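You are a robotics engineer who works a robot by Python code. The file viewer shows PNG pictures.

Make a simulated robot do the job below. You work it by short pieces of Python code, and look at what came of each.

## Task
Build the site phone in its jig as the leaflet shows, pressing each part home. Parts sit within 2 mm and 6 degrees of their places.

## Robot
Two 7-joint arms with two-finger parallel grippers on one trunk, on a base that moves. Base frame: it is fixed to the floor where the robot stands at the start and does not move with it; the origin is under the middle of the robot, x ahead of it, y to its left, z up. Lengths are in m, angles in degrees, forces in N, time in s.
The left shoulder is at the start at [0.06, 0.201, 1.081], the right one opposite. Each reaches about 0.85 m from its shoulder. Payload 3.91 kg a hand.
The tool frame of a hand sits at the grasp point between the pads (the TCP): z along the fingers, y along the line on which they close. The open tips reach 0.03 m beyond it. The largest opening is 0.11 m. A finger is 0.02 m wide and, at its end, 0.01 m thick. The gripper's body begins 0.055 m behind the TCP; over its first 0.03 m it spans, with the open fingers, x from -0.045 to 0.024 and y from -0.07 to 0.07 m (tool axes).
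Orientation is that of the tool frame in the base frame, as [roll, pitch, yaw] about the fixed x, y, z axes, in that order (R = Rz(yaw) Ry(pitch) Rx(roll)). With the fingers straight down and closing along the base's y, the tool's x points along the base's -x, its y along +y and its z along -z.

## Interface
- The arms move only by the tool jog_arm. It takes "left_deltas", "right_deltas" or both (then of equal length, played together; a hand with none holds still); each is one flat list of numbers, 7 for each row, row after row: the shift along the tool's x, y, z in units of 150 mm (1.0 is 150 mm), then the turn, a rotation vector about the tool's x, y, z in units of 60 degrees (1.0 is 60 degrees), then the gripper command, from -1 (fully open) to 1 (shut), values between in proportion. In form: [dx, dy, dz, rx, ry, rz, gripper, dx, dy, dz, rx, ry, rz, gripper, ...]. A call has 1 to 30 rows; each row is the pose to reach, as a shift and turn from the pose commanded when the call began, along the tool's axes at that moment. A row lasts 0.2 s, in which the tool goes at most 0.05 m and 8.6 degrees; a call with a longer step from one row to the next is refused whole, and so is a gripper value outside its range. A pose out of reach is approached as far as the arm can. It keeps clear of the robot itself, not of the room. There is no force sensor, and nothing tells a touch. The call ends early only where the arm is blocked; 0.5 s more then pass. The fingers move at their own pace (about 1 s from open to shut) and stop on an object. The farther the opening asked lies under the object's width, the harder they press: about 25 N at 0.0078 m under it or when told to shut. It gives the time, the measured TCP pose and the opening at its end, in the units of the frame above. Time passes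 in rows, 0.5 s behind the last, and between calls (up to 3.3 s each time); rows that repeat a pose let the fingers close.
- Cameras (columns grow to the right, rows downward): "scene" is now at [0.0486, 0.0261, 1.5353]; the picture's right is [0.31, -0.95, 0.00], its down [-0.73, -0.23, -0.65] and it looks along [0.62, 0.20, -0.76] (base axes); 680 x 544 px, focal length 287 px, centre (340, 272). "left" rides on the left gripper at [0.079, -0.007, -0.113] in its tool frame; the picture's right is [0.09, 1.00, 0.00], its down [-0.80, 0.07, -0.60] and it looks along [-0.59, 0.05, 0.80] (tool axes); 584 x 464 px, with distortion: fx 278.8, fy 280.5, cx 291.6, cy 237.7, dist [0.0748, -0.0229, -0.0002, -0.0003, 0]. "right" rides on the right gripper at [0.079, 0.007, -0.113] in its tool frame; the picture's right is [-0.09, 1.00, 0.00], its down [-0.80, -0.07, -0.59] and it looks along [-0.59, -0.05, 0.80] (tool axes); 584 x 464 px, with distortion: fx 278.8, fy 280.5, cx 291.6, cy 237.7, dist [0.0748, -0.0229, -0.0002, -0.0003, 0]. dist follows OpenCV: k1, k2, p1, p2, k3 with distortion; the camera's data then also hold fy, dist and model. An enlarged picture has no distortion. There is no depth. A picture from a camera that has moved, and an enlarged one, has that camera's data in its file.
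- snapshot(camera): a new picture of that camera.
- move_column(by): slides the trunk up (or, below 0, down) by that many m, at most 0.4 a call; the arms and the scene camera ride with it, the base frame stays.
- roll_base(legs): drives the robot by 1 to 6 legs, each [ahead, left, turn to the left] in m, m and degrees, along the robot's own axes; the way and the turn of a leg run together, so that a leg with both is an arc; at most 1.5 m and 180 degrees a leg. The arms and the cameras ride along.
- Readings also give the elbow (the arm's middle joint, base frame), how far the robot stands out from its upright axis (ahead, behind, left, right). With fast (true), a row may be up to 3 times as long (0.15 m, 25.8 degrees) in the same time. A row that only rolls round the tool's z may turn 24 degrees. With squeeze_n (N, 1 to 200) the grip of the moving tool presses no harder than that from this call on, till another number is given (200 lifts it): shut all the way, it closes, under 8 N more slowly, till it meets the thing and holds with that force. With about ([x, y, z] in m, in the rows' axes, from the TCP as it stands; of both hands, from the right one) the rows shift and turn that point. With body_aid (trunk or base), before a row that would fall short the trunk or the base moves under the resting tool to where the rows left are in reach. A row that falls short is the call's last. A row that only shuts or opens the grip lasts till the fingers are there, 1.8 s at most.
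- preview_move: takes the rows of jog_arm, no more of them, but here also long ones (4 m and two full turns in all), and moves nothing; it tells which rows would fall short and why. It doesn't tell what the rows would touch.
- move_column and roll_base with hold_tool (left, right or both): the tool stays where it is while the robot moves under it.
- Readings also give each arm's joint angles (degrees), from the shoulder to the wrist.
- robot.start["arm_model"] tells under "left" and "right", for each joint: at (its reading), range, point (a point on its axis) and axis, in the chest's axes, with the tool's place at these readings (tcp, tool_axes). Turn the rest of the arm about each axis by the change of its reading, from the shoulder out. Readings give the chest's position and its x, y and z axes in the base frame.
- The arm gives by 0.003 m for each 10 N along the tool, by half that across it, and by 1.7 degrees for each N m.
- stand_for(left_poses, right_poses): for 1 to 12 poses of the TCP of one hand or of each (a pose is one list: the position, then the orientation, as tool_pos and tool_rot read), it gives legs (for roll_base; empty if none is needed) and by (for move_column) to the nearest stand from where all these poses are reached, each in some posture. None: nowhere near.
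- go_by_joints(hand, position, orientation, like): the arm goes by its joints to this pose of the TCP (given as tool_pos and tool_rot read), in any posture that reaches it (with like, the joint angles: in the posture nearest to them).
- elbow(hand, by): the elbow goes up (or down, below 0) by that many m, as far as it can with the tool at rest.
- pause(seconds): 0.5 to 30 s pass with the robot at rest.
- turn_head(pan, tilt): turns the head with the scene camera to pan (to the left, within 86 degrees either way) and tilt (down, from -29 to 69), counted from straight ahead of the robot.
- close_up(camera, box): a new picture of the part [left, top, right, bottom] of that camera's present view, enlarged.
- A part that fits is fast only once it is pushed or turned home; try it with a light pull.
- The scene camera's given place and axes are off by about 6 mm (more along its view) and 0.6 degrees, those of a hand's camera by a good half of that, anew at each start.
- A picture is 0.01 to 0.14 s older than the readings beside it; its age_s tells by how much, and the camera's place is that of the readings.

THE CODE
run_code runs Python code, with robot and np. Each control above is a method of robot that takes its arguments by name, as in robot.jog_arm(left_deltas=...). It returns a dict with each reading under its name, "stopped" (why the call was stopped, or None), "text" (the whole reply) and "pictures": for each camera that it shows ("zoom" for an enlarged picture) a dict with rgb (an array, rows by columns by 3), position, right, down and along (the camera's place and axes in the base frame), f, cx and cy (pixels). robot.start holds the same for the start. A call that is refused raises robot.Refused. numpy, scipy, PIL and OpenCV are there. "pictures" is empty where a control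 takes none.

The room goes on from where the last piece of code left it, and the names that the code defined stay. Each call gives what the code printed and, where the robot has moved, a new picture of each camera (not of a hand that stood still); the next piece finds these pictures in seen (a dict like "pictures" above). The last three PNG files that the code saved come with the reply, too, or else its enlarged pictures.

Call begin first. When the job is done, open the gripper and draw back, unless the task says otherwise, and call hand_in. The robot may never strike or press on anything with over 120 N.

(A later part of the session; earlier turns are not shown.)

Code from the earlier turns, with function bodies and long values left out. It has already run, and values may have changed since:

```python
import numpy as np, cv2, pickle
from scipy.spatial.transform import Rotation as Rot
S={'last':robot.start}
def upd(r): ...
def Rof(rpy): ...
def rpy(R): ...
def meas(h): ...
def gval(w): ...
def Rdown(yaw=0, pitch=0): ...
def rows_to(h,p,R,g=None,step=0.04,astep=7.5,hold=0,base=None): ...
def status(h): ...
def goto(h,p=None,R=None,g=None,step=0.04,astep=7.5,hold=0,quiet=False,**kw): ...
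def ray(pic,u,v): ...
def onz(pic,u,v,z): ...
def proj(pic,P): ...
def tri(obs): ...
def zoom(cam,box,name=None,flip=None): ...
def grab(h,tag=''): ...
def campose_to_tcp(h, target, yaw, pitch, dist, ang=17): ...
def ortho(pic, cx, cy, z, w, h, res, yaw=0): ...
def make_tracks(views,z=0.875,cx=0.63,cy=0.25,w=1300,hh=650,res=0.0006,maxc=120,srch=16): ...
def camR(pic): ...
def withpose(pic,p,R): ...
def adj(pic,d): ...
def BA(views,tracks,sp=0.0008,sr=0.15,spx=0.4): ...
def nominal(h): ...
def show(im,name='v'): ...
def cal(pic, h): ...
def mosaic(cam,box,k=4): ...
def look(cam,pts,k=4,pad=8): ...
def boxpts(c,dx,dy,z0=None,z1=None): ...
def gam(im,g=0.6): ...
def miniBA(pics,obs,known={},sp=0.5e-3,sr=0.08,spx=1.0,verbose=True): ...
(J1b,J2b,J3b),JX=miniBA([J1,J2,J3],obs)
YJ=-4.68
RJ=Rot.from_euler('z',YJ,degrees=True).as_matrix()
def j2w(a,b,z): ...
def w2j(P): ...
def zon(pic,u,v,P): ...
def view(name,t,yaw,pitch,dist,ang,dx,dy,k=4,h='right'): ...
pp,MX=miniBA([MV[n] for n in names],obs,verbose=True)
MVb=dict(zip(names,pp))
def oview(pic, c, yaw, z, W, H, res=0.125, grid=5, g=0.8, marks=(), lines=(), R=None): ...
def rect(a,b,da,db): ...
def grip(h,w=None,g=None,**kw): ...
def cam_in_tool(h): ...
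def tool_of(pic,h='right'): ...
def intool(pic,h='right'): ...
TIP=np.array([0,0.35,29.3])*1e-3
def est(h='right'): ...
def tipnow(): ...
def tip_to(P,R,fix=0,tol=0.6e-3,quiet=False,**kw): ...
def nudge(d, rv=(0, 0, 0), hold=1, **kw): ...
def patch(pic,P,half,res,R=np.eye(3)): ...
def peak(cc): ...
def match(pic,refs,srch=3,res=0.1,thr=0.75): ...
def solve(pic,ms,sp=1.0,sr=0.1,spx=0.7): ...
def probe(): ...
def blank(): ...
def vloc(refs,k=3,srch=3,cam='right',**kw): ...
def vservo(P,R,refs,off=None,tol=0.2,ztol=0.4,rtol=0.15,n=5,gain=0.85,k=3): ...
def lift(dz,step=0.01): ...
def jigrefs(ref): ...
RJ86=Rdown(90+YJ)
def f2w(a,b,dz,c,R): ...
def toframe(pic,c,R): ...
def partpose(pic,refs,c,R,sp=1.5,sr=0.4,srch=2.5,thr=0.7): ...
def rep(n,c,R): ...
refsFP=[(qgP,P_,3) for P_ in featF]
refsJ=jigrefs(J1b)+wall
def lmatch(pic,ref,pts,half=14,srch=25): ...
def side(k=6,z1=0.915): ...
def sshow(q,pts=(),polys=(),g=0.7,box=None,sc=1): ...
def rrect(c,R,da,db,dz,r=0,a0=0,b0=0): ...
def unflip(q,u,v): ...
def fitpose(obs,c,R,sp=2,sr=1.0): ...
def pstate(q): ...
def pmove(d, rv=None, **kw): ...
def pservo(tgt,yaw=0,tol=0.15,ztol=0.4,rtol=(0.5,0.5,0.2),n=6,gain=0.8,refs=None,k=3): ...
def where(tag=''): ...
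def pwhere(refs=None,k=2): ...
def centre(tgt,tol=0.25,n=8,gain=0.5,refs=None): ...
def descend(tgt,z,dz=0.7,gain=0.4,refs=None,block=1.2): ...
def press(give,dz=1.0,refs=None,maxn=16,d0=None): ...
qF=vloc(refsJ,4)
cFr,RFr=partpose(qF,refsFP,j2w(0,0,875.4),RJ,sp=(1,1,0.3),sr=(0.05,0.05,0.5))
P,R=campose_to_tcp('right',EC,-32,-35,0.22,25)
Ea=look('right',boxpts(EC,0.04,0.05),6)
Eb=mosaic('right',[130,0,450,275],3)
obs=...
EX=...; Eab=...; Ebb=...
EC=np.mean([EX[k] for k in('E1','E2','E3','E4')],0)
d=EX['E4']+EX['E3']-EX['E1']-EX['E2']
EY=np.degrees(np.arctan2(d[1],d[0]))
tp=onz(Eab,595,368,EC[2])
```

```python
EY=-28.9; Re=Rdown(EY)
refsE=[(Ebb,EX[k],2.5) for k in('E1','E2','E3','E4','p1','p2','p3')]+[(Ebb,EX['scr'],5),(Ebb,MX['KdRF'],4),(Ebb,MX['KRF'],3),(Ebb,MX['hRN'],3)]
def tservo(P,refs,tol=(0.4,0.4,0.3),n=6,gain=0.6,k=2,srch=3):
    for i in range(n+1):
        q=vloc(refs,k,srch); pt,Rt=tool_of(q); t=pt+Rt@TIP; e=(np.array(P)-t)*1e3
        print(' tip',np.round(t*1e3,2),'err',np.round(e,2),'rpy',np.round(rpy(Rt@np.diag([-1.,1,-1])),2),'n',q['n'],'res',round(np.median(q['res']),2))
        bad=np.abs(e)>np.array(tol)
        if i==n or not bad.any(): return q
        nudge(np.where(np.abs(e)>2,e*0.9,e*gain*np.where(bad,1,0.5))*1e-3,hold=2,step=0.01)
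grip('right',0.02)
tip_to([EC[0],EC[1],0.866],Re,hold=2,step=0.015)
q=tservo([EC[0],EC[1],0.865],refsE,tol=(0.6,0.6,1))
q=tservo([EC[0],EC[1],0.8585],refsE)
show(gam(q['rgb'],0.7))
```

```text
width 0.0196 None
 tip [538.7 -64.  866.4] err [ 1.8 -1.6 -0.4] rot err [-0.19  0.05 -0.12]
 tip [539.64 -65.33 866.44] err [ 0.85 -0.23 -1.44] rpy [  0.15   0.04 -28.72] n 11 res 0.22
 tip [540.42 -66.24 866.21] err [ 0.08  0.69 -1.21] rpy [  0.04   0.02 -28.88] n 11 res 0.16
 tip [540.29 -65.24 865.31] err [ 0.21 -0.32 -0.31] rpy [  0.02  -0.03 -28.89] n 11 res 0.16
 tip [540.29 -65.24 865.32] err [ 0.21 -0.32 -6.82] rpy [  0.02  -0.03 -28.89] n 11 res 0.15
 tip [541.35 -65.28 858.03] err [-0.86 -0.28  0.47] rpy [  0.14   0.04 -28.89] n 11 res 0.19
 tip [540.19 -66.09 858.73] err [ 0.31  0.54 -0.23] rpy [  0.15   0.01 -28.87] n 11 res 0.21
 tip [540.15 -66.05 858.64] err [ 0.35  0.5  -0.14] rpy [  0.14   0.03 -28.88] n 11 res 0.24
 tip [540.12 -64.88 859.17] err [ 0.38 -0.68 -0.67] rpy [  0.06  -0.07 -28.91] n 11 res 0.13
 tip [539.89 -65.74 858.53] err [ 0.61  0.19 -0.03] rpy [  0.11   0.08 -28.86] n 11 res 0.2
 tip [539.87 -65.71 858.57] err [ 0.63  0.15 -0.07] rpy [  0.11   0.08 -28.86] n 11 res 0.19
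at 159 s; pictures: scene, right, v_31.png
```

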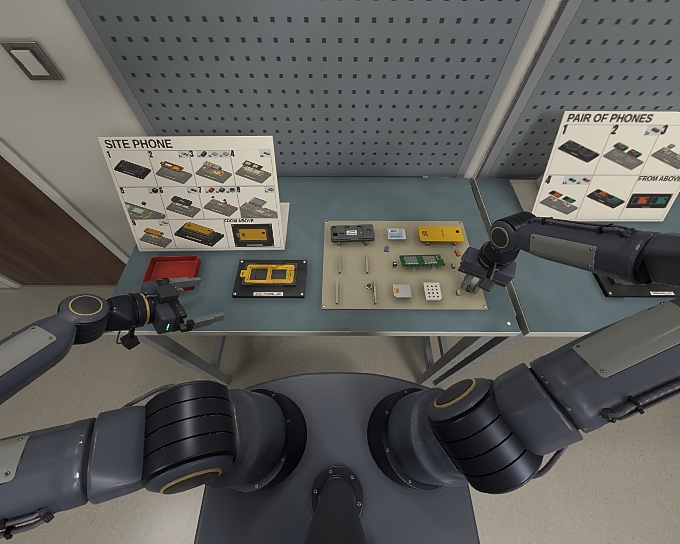

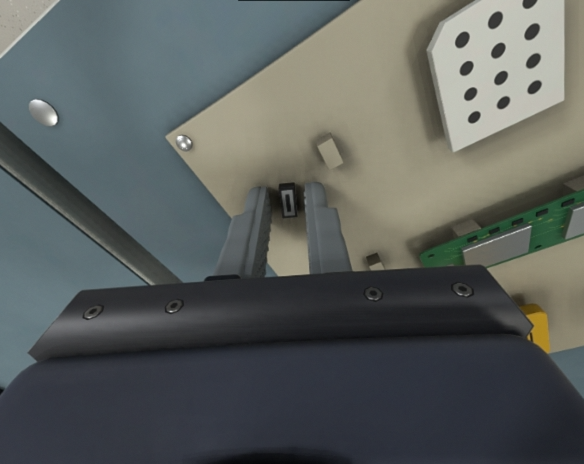

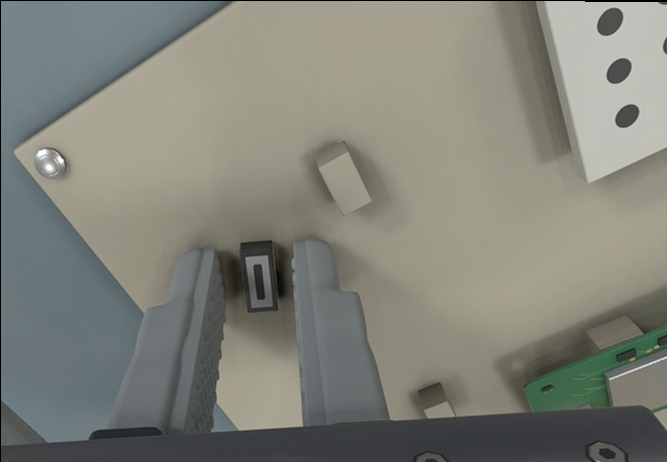

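```python
r=grip('right',g=1.0,squeeze_n=15)
q=vloc(refsE[4:],3); pt,Rt=tool_of(q)
REp=Rot.from_euler('z',EY,degrees=True).as_matrix()
INH=Rt.T@(EC-pt); RIN=Rt.T@REp; print(INH*1e3)
lift(0.008,0.003); lift(0.03,0.015)
def inhand(W,H,lines,res=0.05,k=6,g=0.7,marks=(),dz=0):
    s=cal(robot.snapshot(camera='right')['pictures']['right'],'right'); c,R=pstate(s)
    q=look('right',[f2w(a*H/2,b*W/2,0,c,R) for a in(-1,1) for b in(-1,1)],k,pad=2); c,R=pstate(q); c=c+R[:,2]*dz*1e-3
    S['ih']=q
    return oview(q,c,0,c[2],W,H,res=res,lines=lines,R=R,g=g,marks=marks)
show(inhand(30,36,[rect(0,0,20,9)])); print(S['last']['right_grip_width'])
```

```text
width 0.0078 None
[-0.2009  0.2577 26.3458]
0.0078
at 162 s; pictures: scene, right, v_32.png
```

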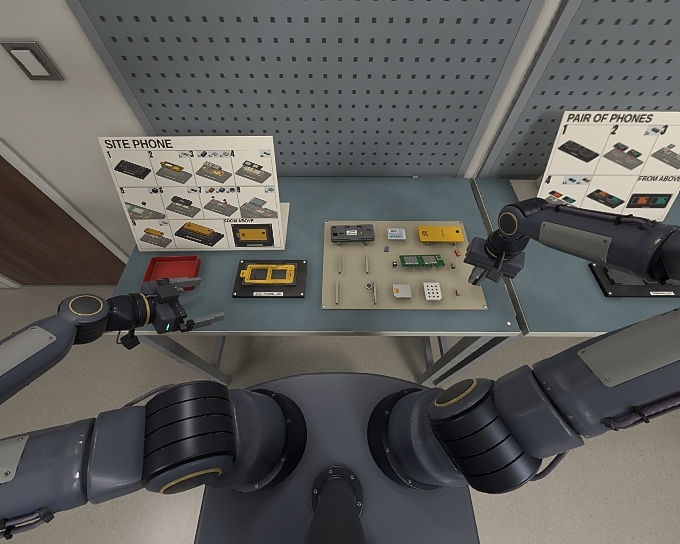

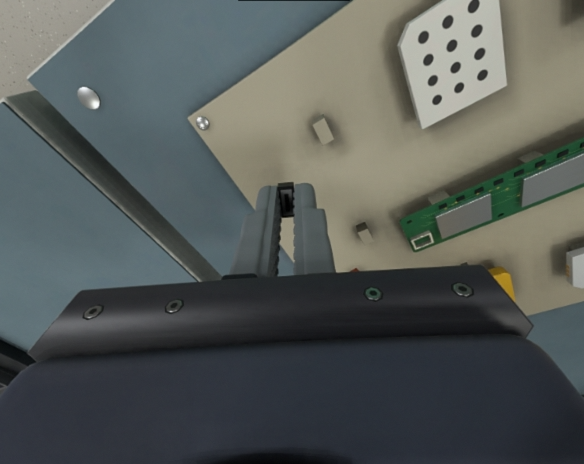

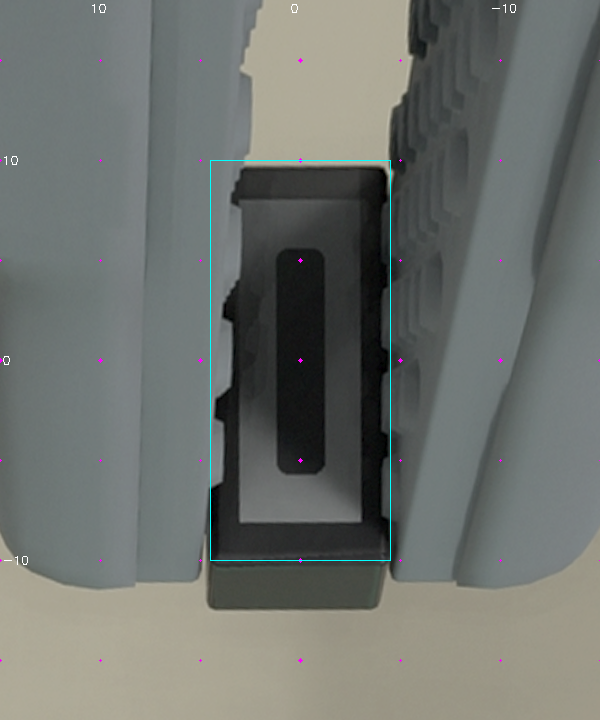

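```python
def pgo(tgt,yaw=0,**kw):
    Rp=RJ@Rot.from_euler('z',yaw,degrees=True).as_matrix(); Rt=Rp@RIN.T
    r=goto('right',j2w(*tgt)-Rt@INH,Rt,quiet=True,**kw); assert not r['stopped']; return r
lift(0.04,0.02)
pgo((0,-100,935))
pgo((0,-54.8,895),hold=2,step=0.02)
refsJ0=jigrefs(J3b)+[(J3b,j2w(a,b,874.4),2.5) for a,b in[(34.2,-70),(-34.4,-70),(-34.4,-40),(34.2,-40)]]
refsJ86=refsJ; refsJ=refsJ0
v,cc=pwhere(k=3); print(S['q']['res'])
pmove((-0.1-v[0],-54.75-v[1],884-v[2]),step=0.005)
v,cc=pwhere(k=3); q=S['q']; c,R=pstate(q)
show(oview(q,j2w(0,-45,0),YJ,0.8754,70,80,res=0.1,g=0.7,lines=[rect(-0.1,-9.75,21,10)]))
Ls=side(); show(sshow(Ls,[],[rrect(c,R,20,9,0),rrect(c,R,20,9,-5.2),rrect(j2w(-0.1,-54.75,875.4),RJ,21,10,0)],box=boxpts(j2w(0,-55,0),0.03,0.03,0.868,0.897),sc=2.5))
```

```text
cmd [  0.  -54.8 895. ] vis [  0.13 -54.94 893.83] d [ 0.13 -0.14 -1.17] rot [ 0.04  0.18 -0.04] 10
[0.1082 0.0577 0.0838 0.0793 0.1218 0.2442 0.2941 0.2414 0.1951 0.7559 8.9655]
 cmd [ -0.23 -54.61 885.17] vis [ -0.03 -55.33 884.93] d [ 0.2  -0.72 -0.23] rot [ 0.17  0.16 -0.05] 9
at 168 s; pictures: scene, right, v_33.png, v_34.png
```

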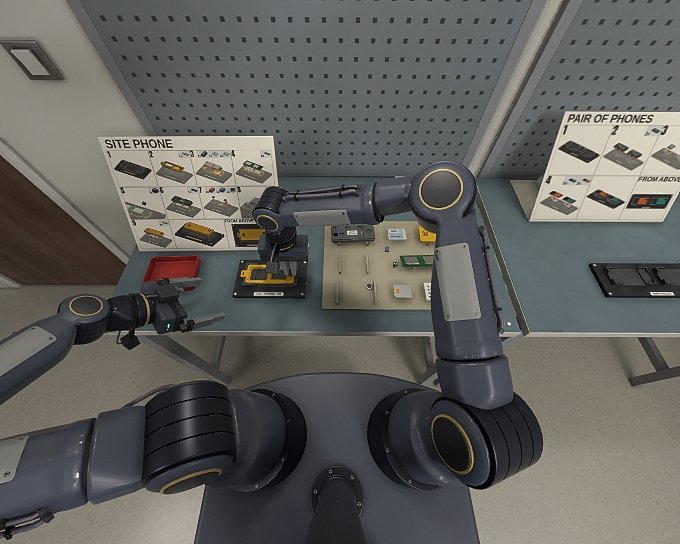

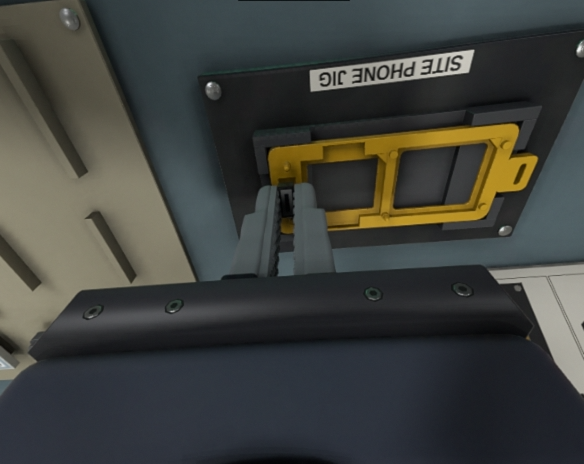

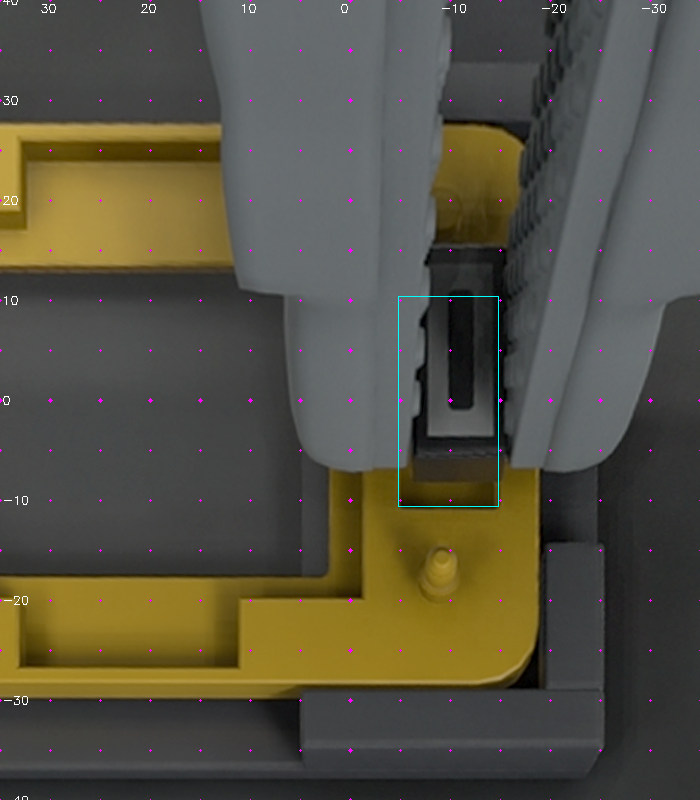

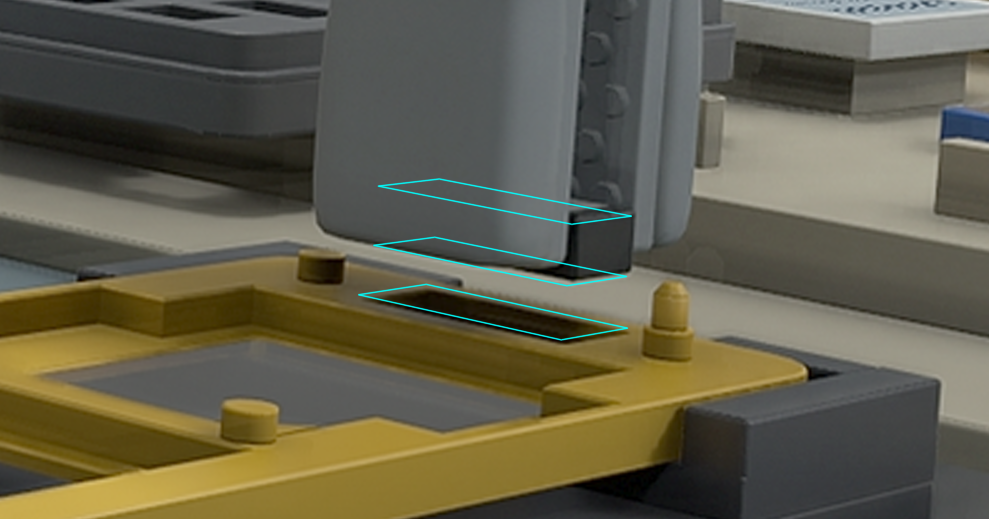

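```python
T=(-0.15,-54.8)
descend(T,882,dz=1.5)
centre(T)
descend(T,878.8)
q=S['q']; c,R=pstate(q)
Ls=side(); show(sshow(Ls,[],[rrect(c,R,20,9,0)],box=boxpts(j2w(0,-55,0),0.03,0.03,0.868,0.897),sc=2.5))
show(inhand(30,36,[rect(0,0,20,9)]))
```

```text
cmd [ -0.23 -54.61 885.17] vis [  0.01 -55.31 884.96] d [ 0.23 -0.7  -0.2 ] rot [ 0.19  0.14 -0.04] 9
 cmd [ -0.23 -54.41 883.67] vis [ -0.09 -54.23 883.53] d [ 0.13  0.18 -0.13] rot [ 0.12  0.1  -0.04] 9
 cmd [ -0.23 -54.64 882.17] vis [ -0.02 -55.37 882.22] d [ 0.21 -0.73  0.05] rot [ 0.05  0.08 -0.05] 9
 cmd [ -0.23 -54.64 882.17] vis [ -0.02 -55.37 882.22] d [ 0.21 -0.73  0.05] rot [ 0.05  0.08 -0.05] 9
 cmd [ -0.29 -54.35 882.17] vis [ -0.53 -54.74 882.41] d [-0.23 -0.39  0.25] rot [ 0.2   0.13 -0.01] 9
 cmd [ -0.1  -54.38 882.17] vis [ -0.31 -55.29 882.14] d [-0.21 -0.91 -0.03] rot [ 0.19  0.12 -0.04] 9
 cmd [ -0.02 -54.13 882.17] vis [ -0.47 -54.25 882.45] d [-0.45 -0.12  0.28] rot [ 0.12  0.12 -0.04] 9
 cmd [  0.14 -54.41 882.17] vis [  0.43 -54.35 882.66] d [0.29 0.06 0.5 ] rot [ 0.12  0.02 -0.04] 9
 cmd [ -0.15 -54.63 882.17] vis [  0.42 -54.35 882.66] d [0.57 0.29 0.49] rot [ 0.12  0.01 -0.04] 9
 cmd [ -0.43 -54.86 882.17] vis [ -0.65 -54.44 882.81] d [-0.22  0.42  0.64] rot [ 0.16  0.16 -0.05] 9
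 cmd [ -0.18 -55.04 882.17] vis [ -0.64 -54.47 882.79] d [-0.46  0.57  0.63] rot [ 0.15  0.17 -0.05] 9
 cmd [  0.07 -55.21 882.17] vis [ -0.64 -54.46 882.79] d [-0.7   0.75  0.63] rot [ 0.15  0.16 -0.04] 9
 cmd [  0.07 -55.21 882.17] vis [ -0.64 -54.46 882.8 ] d [-0.7   0.75  0.63] rot [ 0.15  0.16 -0.04] 9
 cmd [  0.26 -55.34 881.47] vis [ -0.73 -55.61 882.05] d [-0.99 -0.27  0.58] rot [ 0.12  0.05 -0.05] 9
 cmd [  0.49 -55.02 880.77] vis [ -0.1  -54.96 881.86] d [-0.59  0.05  1.09] rot [ 0.04  0.05 -0.05] 9
 cmd [  0.49 -55.02 880.07] vis [  0.19 -54.65 881.03] d [-0.31  0.37  0.97] rot [ 0.13  0.09 -0.04] 9
 cmd [  0.36 -55.02 879.37] vis [  0.07 -54.77 880.48] d [-0.29  0.25  1.12] rot [ 0.12  0.1  -0.03] 9
 cmd [  0.27 -55.02 878.67] vis [  0.06 -54.72 880.24] d [-0.21  0.3   1.57] rot [ 0.16  0.03 -0.03] 9
 cmd [  0.19 -55.02 877.97] vis [ -0.03 -54.85 879.39] d [-0.22  0.16  1.43] rot [ 0.11  0.1  -0.05] 9
 cmd [  0.19 -55.02 877.37] vis [ -0.07 -54.99 878.93] d [-0.26  0.03  1.56] rot [ 0.11  0.07 -0.05] 9
at 179 s; pictures: scene, right, v_35.png, v_36.png
```

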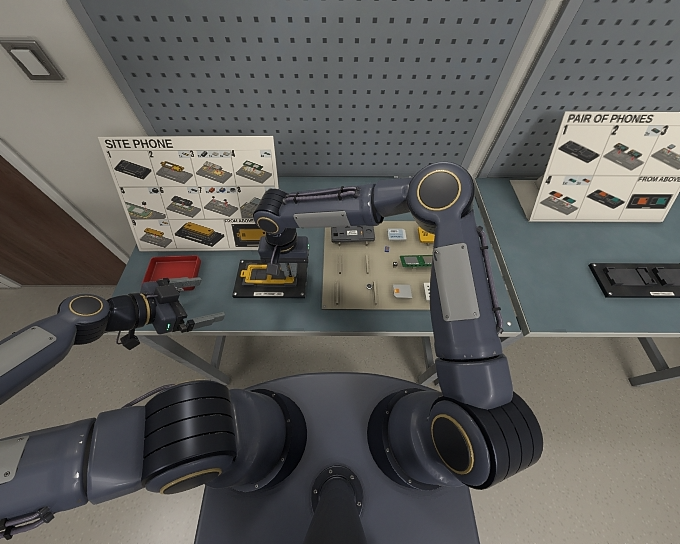

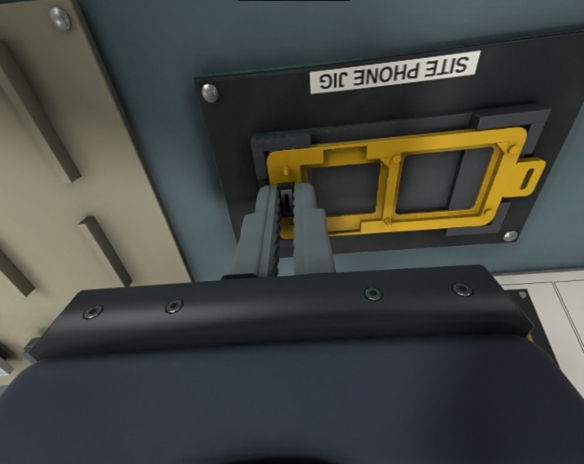

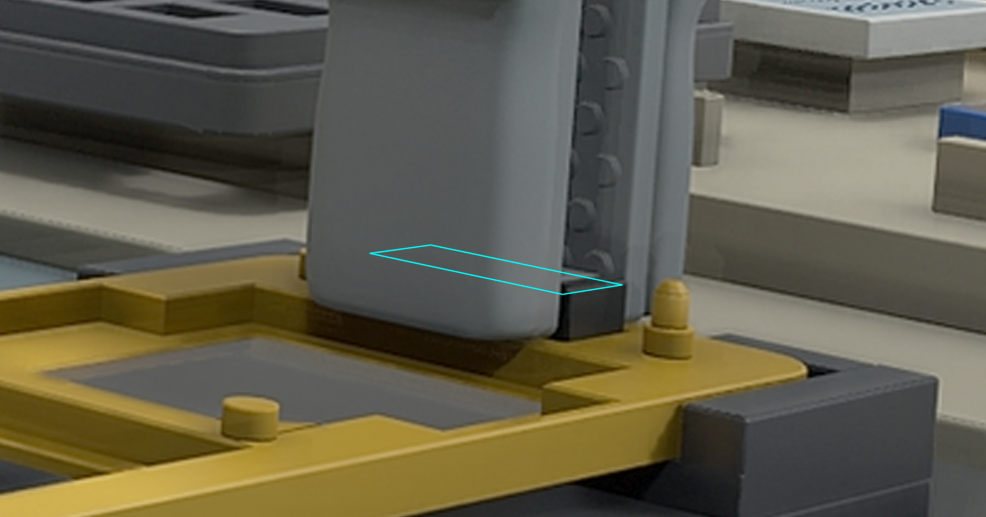

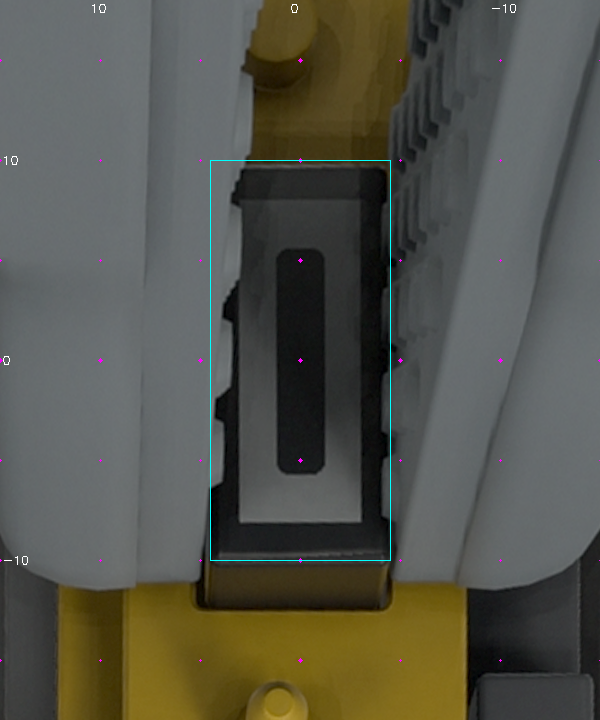

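```python
pmove((0,0,-0.5)); pwhere()
grip('right',0.016)
pmove((0,0,8),step=0.004)
grip('right',g=1.0)
INH=TIP.copy(); RIN=Rdown(0).T
Ls=side(); im1=sshow(Ls,[],[rrect(j2w(-0.1,-54.75,877.6),RJ,20,9,0)],box=boxpts(j2w(0,-55,0),0.02,0.02,0.870,0.887),sc=2.5)
descend(T,879.5,dz=1.5)
v,cc=press(4,dz=0.7)
Ls=side(); im2=sshow(Ls,[],[rrect(j2w(-0.1,-54.75,877.6),RJ,20,9,0)],box=boxpts(j2w(0,-55,0),0.02,0.02,0.870,0.887),sc=2.5)
def vs(*ims):
    w=max(i.shape[1] for i in ims); return np.vstack([np.pad(i,((0,4),(0,w-i.shape[1]),(0,0))) for i in ims])
def hs(*ims):
    h=max(i.shape[0] for i in ims); return np.hstack([np.pad(i,((0,h-i.shape[0]),(0,4),(0,0))) for i in ims])
show(hs(im1,im2))
```

```text
cmd [  0.19 -55.02 876.87] vis [ -0.08 -55.   878.87] d [-0.27  0.02  2.  ] rot [ 0.11  0.05 -0.05] 9
width 0.0158 None
width 0.0001 None
 cmd [ -0.03 -54.92 881.92] vis [ -0.11 -54.88 883.38] d [-0.08  0.04  1.46] rot [-0.07  0.49  0.06] 10
 cmd [ -0.03 -54.92 880.42] vis [ -0.24 -55.03 881.47] d [-0.21 -0.1   1.05] rot [-0.    0.54  0.02] 10
 cmd [ -0.03 -54.83 878.92] vis [ -0.35 -55.02 880.21] d [-0.32 -0.19  1.29] rot [0.   0.49 0.03] 10
 cmd [  0.05 -54.74 878.21] vis [ -0.38 -55.1  879.69] d [-0.43 -0.36  1.48] rot [-0.    0.49  0.04] 10
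 cmd [  0.05 -54.74 878.21] vis [ -0.38 -55.1  879.69] d [-0.43 -0.36  1.48] rot [-0.    0.49  0.04] 10
 cmd [  0.05 -54.74 877.51] vis [ -0.49 -55.16 878.74] d [-0.54 -0.42  1.23] rot [-0.05  0.53  0.02] 10
 cmd [  0.05 -54.74 876.81] vis [ -0.59 -55.24 878.26] d [-0.64 -0.5   1.45] rot [-0.06  0.54  0.02] 10
 cmd [  0.05 -54.74 876.11] vis [ -0.52 -54.62 877.83] d [-0.57  0.13  1.72] rot [-0.06  0.51  0.03] 10
 cmd [  0.05 -54.74 875.41] vis [ -0.18 -54.48 877.81] d [-0.23  0.27  2.4 ] rot [-0.01  0.54  0.07] 10
 cmd [  0.05 -54.74 874.71] vis [ -0.19 -54.46 877.77] d [-0.24  0.28  3.06] rot [-0.    0.46  0.05] 10
 cmd [  0.05 -54.74 874.01] vis [ -0.2  -54.47 877.73] d [-0.25  0.27  3.72] rot [-0.    0.4   0.04] 10
 cmd [  0.05 -54.74 873.31] vis [ -0.21 -54.47 877.73] d [-0.26  0.27  4.42] rot [-0.03  0.4   0.03] 10
 cmd [  0.05 -54.74 872.61] vis [ -0.2  -54.52 877.68] d [-0.25  0.23  5.07] rot [0.06 0.4  0.03] 10
 cmd [  0.05 -54.74 871.91] vis [ -0.21 -54.52 877.67] d [-0.26  0.22  5.76] rot [0.04 0.42 0.02] 10
at 189 s; pictures: scene, right, v_37.png
```

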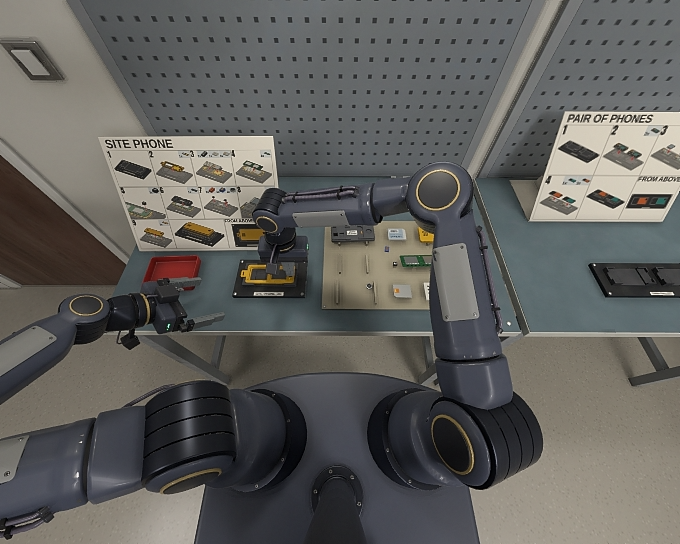

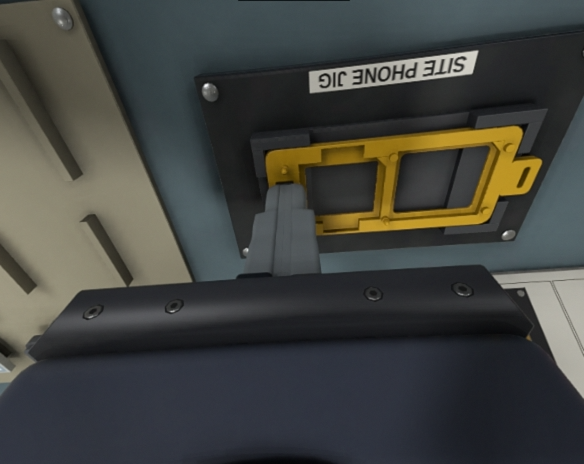

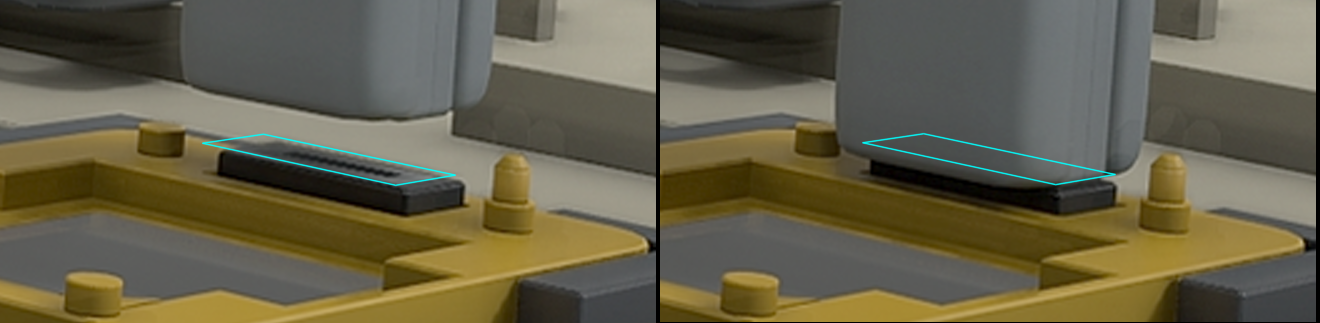

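```python
pmove((0,0,8),step=0.004)
grip('right',0.016)
descend(T,876.0,dz=1.2,block=1.5)
BX=boxpts(j2w(0,-55,0),0.03,0.025,0.868,0.885)
grip('right',g=1.0,squeeze_n=8)
Ls=side(); im1=sshow(Ls,[j2w(-18.1,-53.7,880.9)],box=BX,sc=2)
pmove((0,0,2.2),step=0.001); pwhere()
Ls=side(); im2=sshow(Ls,[j2w(-18.1,-53.7,880.9)],box=BX,sc=2)
show(hs(im1,im2))
```

```text
width 0.016 None
 cmd [  0.05 -54.74 879.91] vis [  0.42 -54.38 881.01] d [0.37 0.36 1.1 ] rot [-0.09  0.56  0.02] 9
 cmd [ -0.18 -54.91 878.71] vis [ -0.79 -54.94 879.31] d [-0.62 -0.03  0.6 ] rot [-0.14  0.57  0.04] 9
 cmd [  0.08 -54.91 877.51] vis [ -0.37 -55.59 879.27] d [-0.45 -0.68  1.76] rot [-0.13  0.59  0.03] 9
 cmd [  0.17 -54.59 876.31] vis [  0.2  -55.84 877.56] d [ 0.03 -1.25  1.25] rot [-0.09  0.55  0.04] 9
 cmd [  0.03 -54.18 875.11] vis [  0.07 -55.58 876.65] d [ 0.04 -1.4   1.54] rot [-0.07  0.66  0.04] 9
 cmd [ -0.06 -53.87 874.46] vis [  0.02 -54.98 875.93] d [ 0.09 -1.11  1.48] rot [-0.04  0.61  0.04] 9
width 0.0083 None
 cmd [ -0.06 -53.87 876.66] vis [ -0.29 -54.95 877.14] d [-0.23 -1.08  0.49] rot [-0.08  0.61  0.04] 9
at 198 s; pictures: scene, right, v_38.png
```

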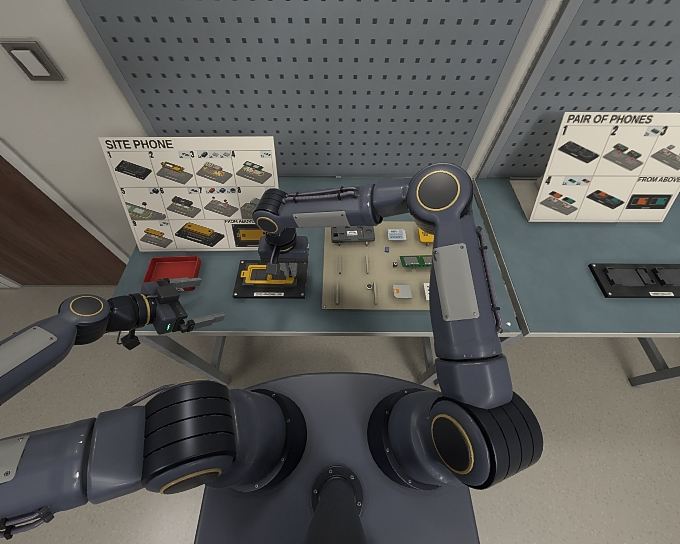

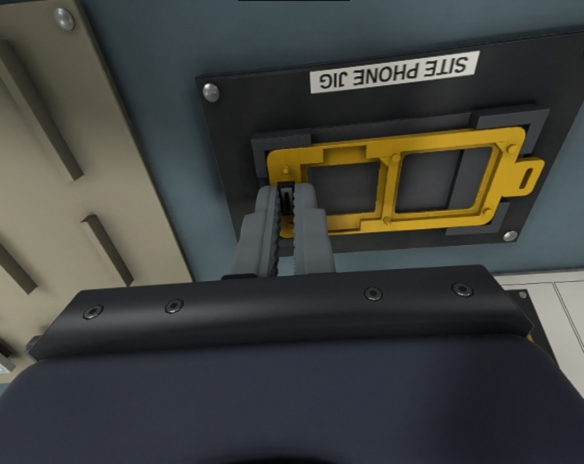

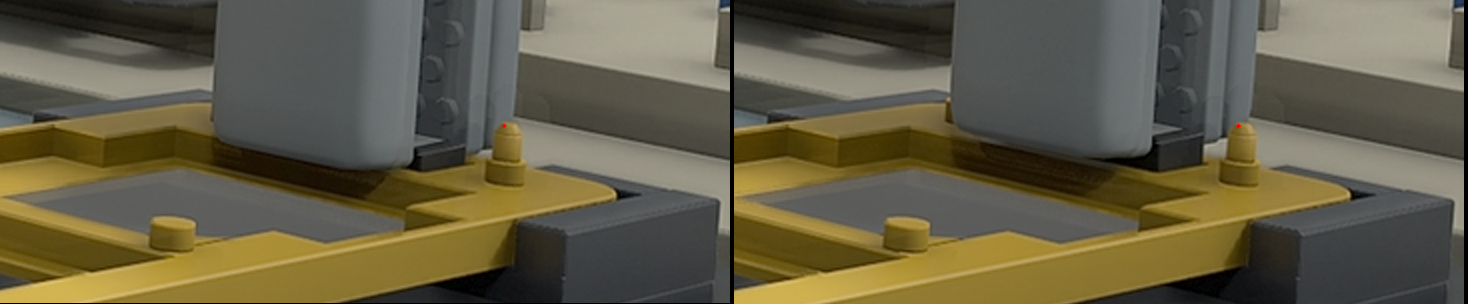

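```python
pmove((0,0,-2.2),step=0.001); pwhere()
grip('right',0.016)
pmove((0,0,6),step=0.004)
grip('right',g=1.0,squeeze_n=25)
descend(T,879,dz=1.5,block=2)
v,cc=press(10,dz=1.2)
upd(robot.pause(seconds=1)); pwhere()
Ls=side(); im1=sshow(Ls,[j2w(-18.1,-53.7,880.9)],box=BX,sc=2)
pmove((0,0,15),step=0.004)
Ls=side(); im2=sshow(Ls,[j2w(-18.1,-53.7,880.9)],box=BX,sc=2)
show(hs(im1,im2))
```

```text
cmd [ -0.06 -53.87 874.46] vis [ -0.52 -54.22 875.98] d [-0.46 -0.35  1.52] rot [-0.16  0.59  0.03] 9
width 0.0163 None
width 0.0 None
 cmd [ -0.06 -53.87 880.46] vis [ -0.77 -54.77 881.02] d [-0.71 -0.9   0.56] rot [-0.25  0.12  0.04] 10
 cmd [  0.19 -53.87 878.96] vis [ -0.15 -54.76 880.55] d [-0.34 -0.89  1.59] rot [-0.18  0.17  0.06] 10
 cmd [  0.19 -53.87 877.46] vis [  0.11 -54.91 878.96] d [-0.08 -1.05  1.51] rot [-0.21  0.18  0.05] 10
 cmd [  0.19 -53.87 877.46] vis [  0.11 -54.91 878.97] d [-0.08 -1.05  1.51] rot [-0.21  0.18  0.05] 10
 cmd [  0.19 -53.87 876.26] vis [  0.02 -55.04 877.88] d [-0.17 -1.18  1.62] rot [-0.25  0.15  0.06] 10
 cmd [  0.19 -53.87 875.06] vis [  0.   -55.05 877.83] d [-0.19 -1.18  2.78] rot [-0.21  0.08  0.06] 10
 cmd [  0.19 -53.87 873.86] vis [ -0.   -55.05 877.83] d [-0.19 -1.19  3.97] rot [-0.21  0.05  0.06] 10
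 cmd [  0.19 -53.87 872.66] vis [  0.01 -55.04 877.79] d [-0.18 -1.18  5.14] rot [-0.21  0.05  0.06] 10
 cmd [  0.19 -53.87 871.46] vis [  0.01 -55.04 877.77] d [-0.18 -1.17  6.31] rot [-0.21  0.04  0.06] 10
 cmd [  0.19 -53.87 870.26] vis [  0.04 -55.02 877.73] d [-0.15 -1.15  7.47] rot [-0.21  0.11  0.07] 10
 cmd [  0.19 -53.87 869.06] vis [  0.02 -55.02 877.72] d [-0.16 -1.15  8.66] rot [-0.24  0.04  0.06] 10
 cmd [  0.19 -53.87 867.86] vis [  0.03 -55.04 877.68] d [-0.15 -1.18  9.82] rot [-0.23  0.05  0.04] 10
 cmd [  0.19 -53.87 866.66] vis [  0.03 -55.03 877.65] d [-0.16 -1.16 11.  ] rot [-0.21 -0.    0.02] 10
 cmd [  0.19 -53.87 865.46] vis [  0.04 -55.01 877.62] d [-0.14 -1.14 12.17] rot [-0.19 -0.03  0.02] 10
 cmd [  0.19 -53.87 865.46] vis [  0.04 -54.99 877.63] d [-0.14 -1.13 12.17] rot [-0.19 -0.02  0.02] 10
at 210 s; pictures: scene, right, v_39.png
```

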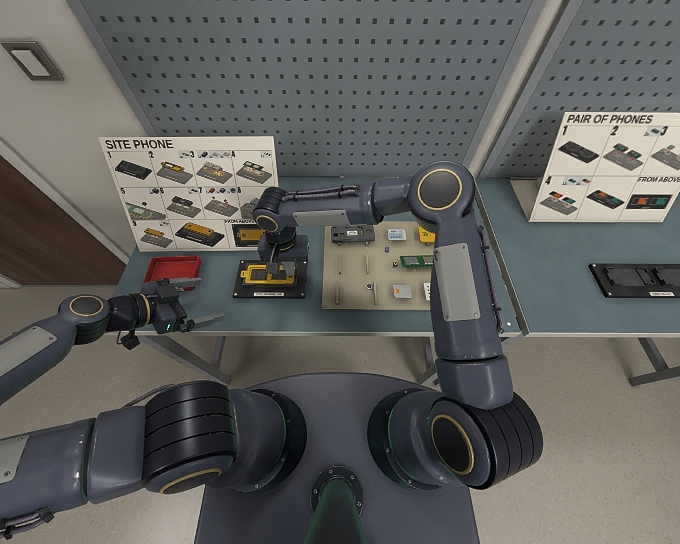

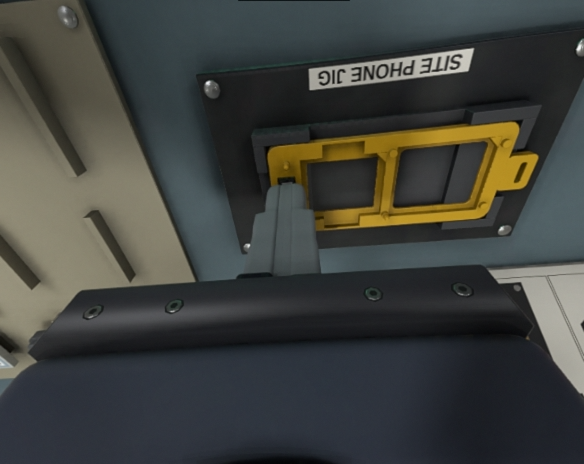

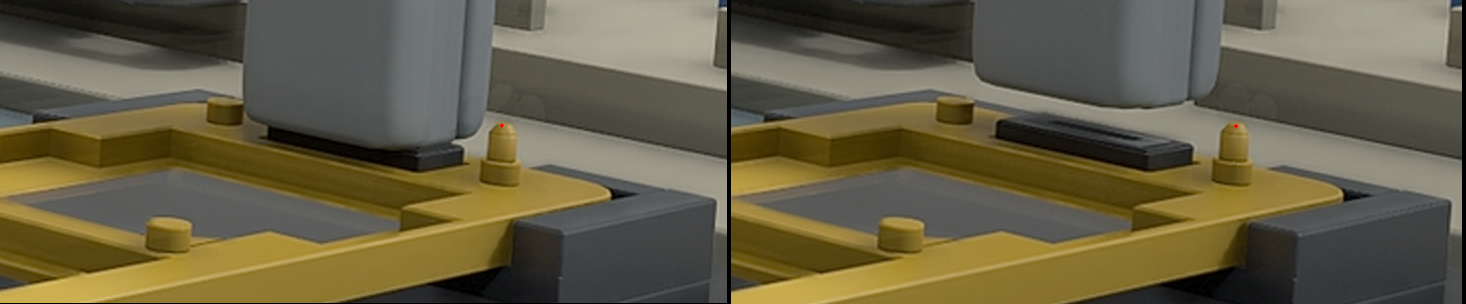

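```python
grip('right',0.016)
descend(T,876.1,dz=1.2,block=2)
grip('right',g=1.0,squeeze_n=5)
Ls=side(); im1=sshow(Ls,[j2w(-18.1,-53.7,880.9)],box=BX,sc=2)
pmove((0,0,2.5),step=0.001); pwhere()
Ls=side(); im2=sshow(Ls,[j2w(-18.1,-53.7,880.9)],box=BX,sc=2)
show(hs(im1,im2))
```

```text
width 0.0161 None
 cmd [  0.19 -53.87 880.46] vis [  0.03 -54.79 881.86] d [-0.16 -0.92  1.4 ] rot [0.01 0.22 0.02] 9
 cmd [  0.19 -53.87 879.26] vis [  0.02 -54.76 881.58] d [-0.17 -0.9   2.33] rot [0.03 0.27 0.02] 9
 cmd [  0.19 -53.87 878.06] vis [ -0.09 -54.94 879.83] d [-0.28 -1.08  1.78] rot [-0.07  0.42  0.02] 9
 cmd [  0.19 -53.87 876.86] vis [ -0.14 -55.19 878.61] d [-0.33 -1.32  1.75] rot [0.05 0.25 0.04] 9
 cmd [  0.19 -53.71 875.66] vis [  0.09 -55.64 876.37] d [-0.1  -1.93  0.71] rot [0.03 0.25 0.01] 9
 cmd [  0.09 -53.38 875.39] vis [ -0.26 -55.29 876.55] d [-0.36 -1.91  1.16] rot [0.03 0.26 0.03] 9
 cmd [  0.09 -53.18 874.94] vis [ -0.49 -54.52 876.03] d [-0.58 -1.34  1.09] rot [0.03 0.22 0.01] 9
width 0.0081 None
 cmd [  0.09 -53.18 877.44] vis [ -0.27 -54.04 877.91] d [-0.36 -0.86  0.48] rot [-0.22  0.58  0.02] 9
at 218 s; pictures: scene, right, v_40.png
```

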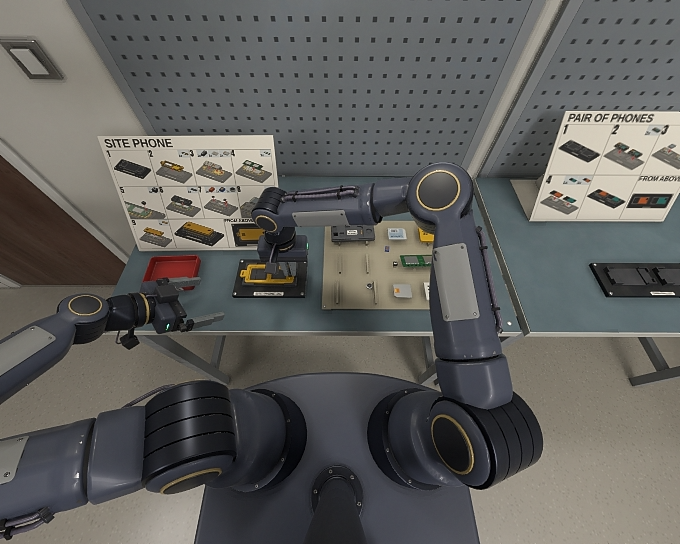

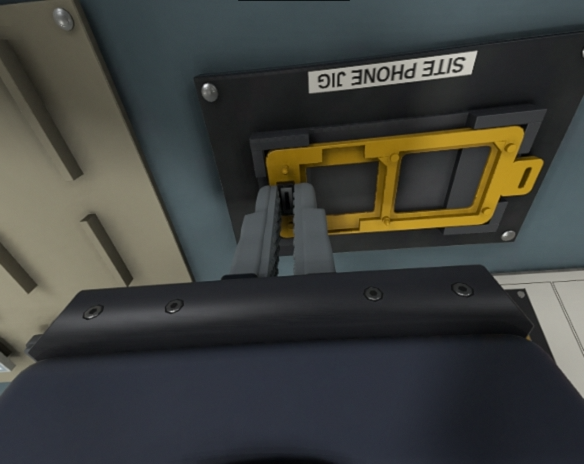

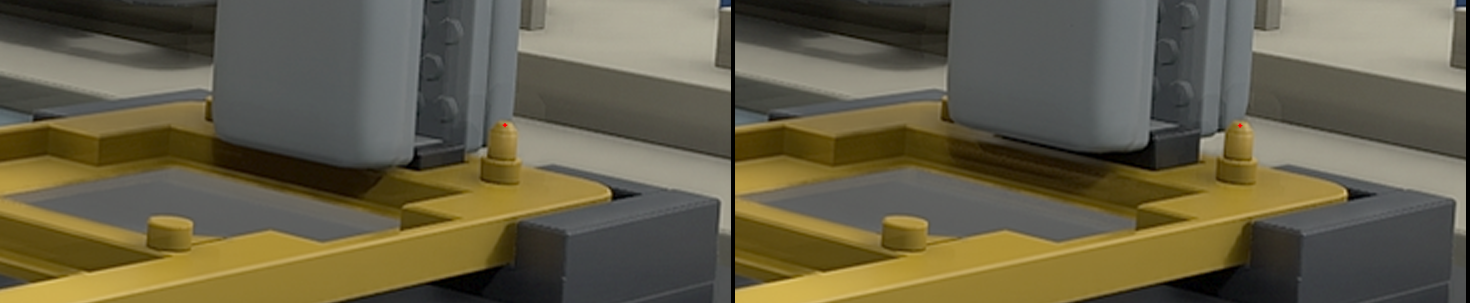

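```python
pmove((0.1,-0.8,-2.5),step=0.001); pwhere()
grip('right',0.016,squeeze_n=25)
pmove((0,0,6),step=0.004)
grip('right',g=1.0)
descend(T,879,dz=1.5,block=2)
v,cc=press(4,dz=1.5)
pmove((0,0,12),step=0.004); pmove((0,0,30),step=0.015)
grip('right',0.06)
pgo((0,30,925),hold=2)
qK=vloc(refsJ,4); print(qK['n'])
show(oview(qK,j2w(0,0,0),YJ,0.8754,170,80,g=0.7,lines=[rect(0,0,56,128),rect(0,31.2,43,51),rect(0,-23,39,47),rect(0,-54.9,21,10)]))
# keypad & display poses on the mat
KC=np.mean([MX[k] for k in('KdRN','KdLN','KdRF','KdLF')],0); d=MX['KdRF']+MX['KdLF']-MX['KdRN']-MX['KdLN']; KY=np.degrees(np.arctan2(d[1],d[0])); print(KC,KY)
DC=(MX['DRN']+MX['DLF'])/2; d=MX['DLF']-MX['DRF']; DY=np.degrees(np.arctan2(-d[0],d[1])); print(DC,DY)
show(hs(oview(MVb['Ntop'],KC,KY,0.8713,60,64,res=0.1,lines=[rect(0,0,50,42)]),oview(MVb['Ntop'],DC,DY,0.8713,60,64,res=0.1,lines=[rect(0,0,38,46)])))
print('keypad bottom',zon(MVb['Rfront'],873,32,MX['KLN']),'display bottom',zon(MVb['Rfront'],1168,50,MX['DRN']))
```

```text
cmd [  0.19 -53.98 874.94] vis [ -0.66 -55.02 876.08] d [-0.85 -1.04  1.14] rot [-0.21  0.51  0.04] 9
width 0.0162 None
width 0.0001 None
 cmd [  0.19 -53.98 880.94] vis [ -0.19 -54.43 881.78] d [-0.38 -0.45  0.85] rot [-0.08  0.43  0.05] 11
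 cmd [  0.19 -54.13 879.44] vis [ -0.31 -54.5  880.69] d [-0.5  -0.37  1.25] rot [-0.05  0.37  0.03] 10
 cmd [  0.19 -54.25 877.94] vis [ -0.6 -55.1 879.7] d [-0.79 -0.85  1.76] rot [-0.02  0.47  0.06] 10
 cmd [  0.37 -54.13 877.24] vis [ -0.52 -54.78 878.62] d [-0.89 -0.65  1.38] rot [-0.06  0.41  0.05] 10
 cmd [  0.37 -54.13 877.24] vis [ -0.52 -54.78 878.62] d [-0.89 -0.65  1.38] rot [-0.06  0.41  0.05] 10
 cmd [  0.37 -54.13 875.74] vis [  0.4  -54.75 877.9 ] d [ 0.03 -0.62  2.16] rot [-0.05  0.35  0.03] 10
 cmd [  0.37 -54.13 874.24] vis [  0.26 -54.72 877.77] d [-0.11 -0.59  3.53] rot [ 0.    0.24 -0.  ] 10
 cmd [  0.37 -54.13 872.74] vis [  0.27 -54.72 877.75] d [-0.1  -0.59  5.01] rot [-0.02  0.26  0.01] 10
 cmd [  0.37 -54.13 871.24] vis [  0.26 -54.72 877.73] d [-0.12 -0.59  6.49] rot [-0.04  0.3   0.  ] 10
width 0.0607 None
12
[0.5323 0.0383 0.8714] -4.807046772903272
[0.5404 0.1182 0.871 ] -4.386835311795956
keypad bottom [0.5109 0.0609 0.8661] display bottom [0.5201 0.0971 0.8655]
at 230 s; pictures: scene, right, v_41.png, v_42.png
```

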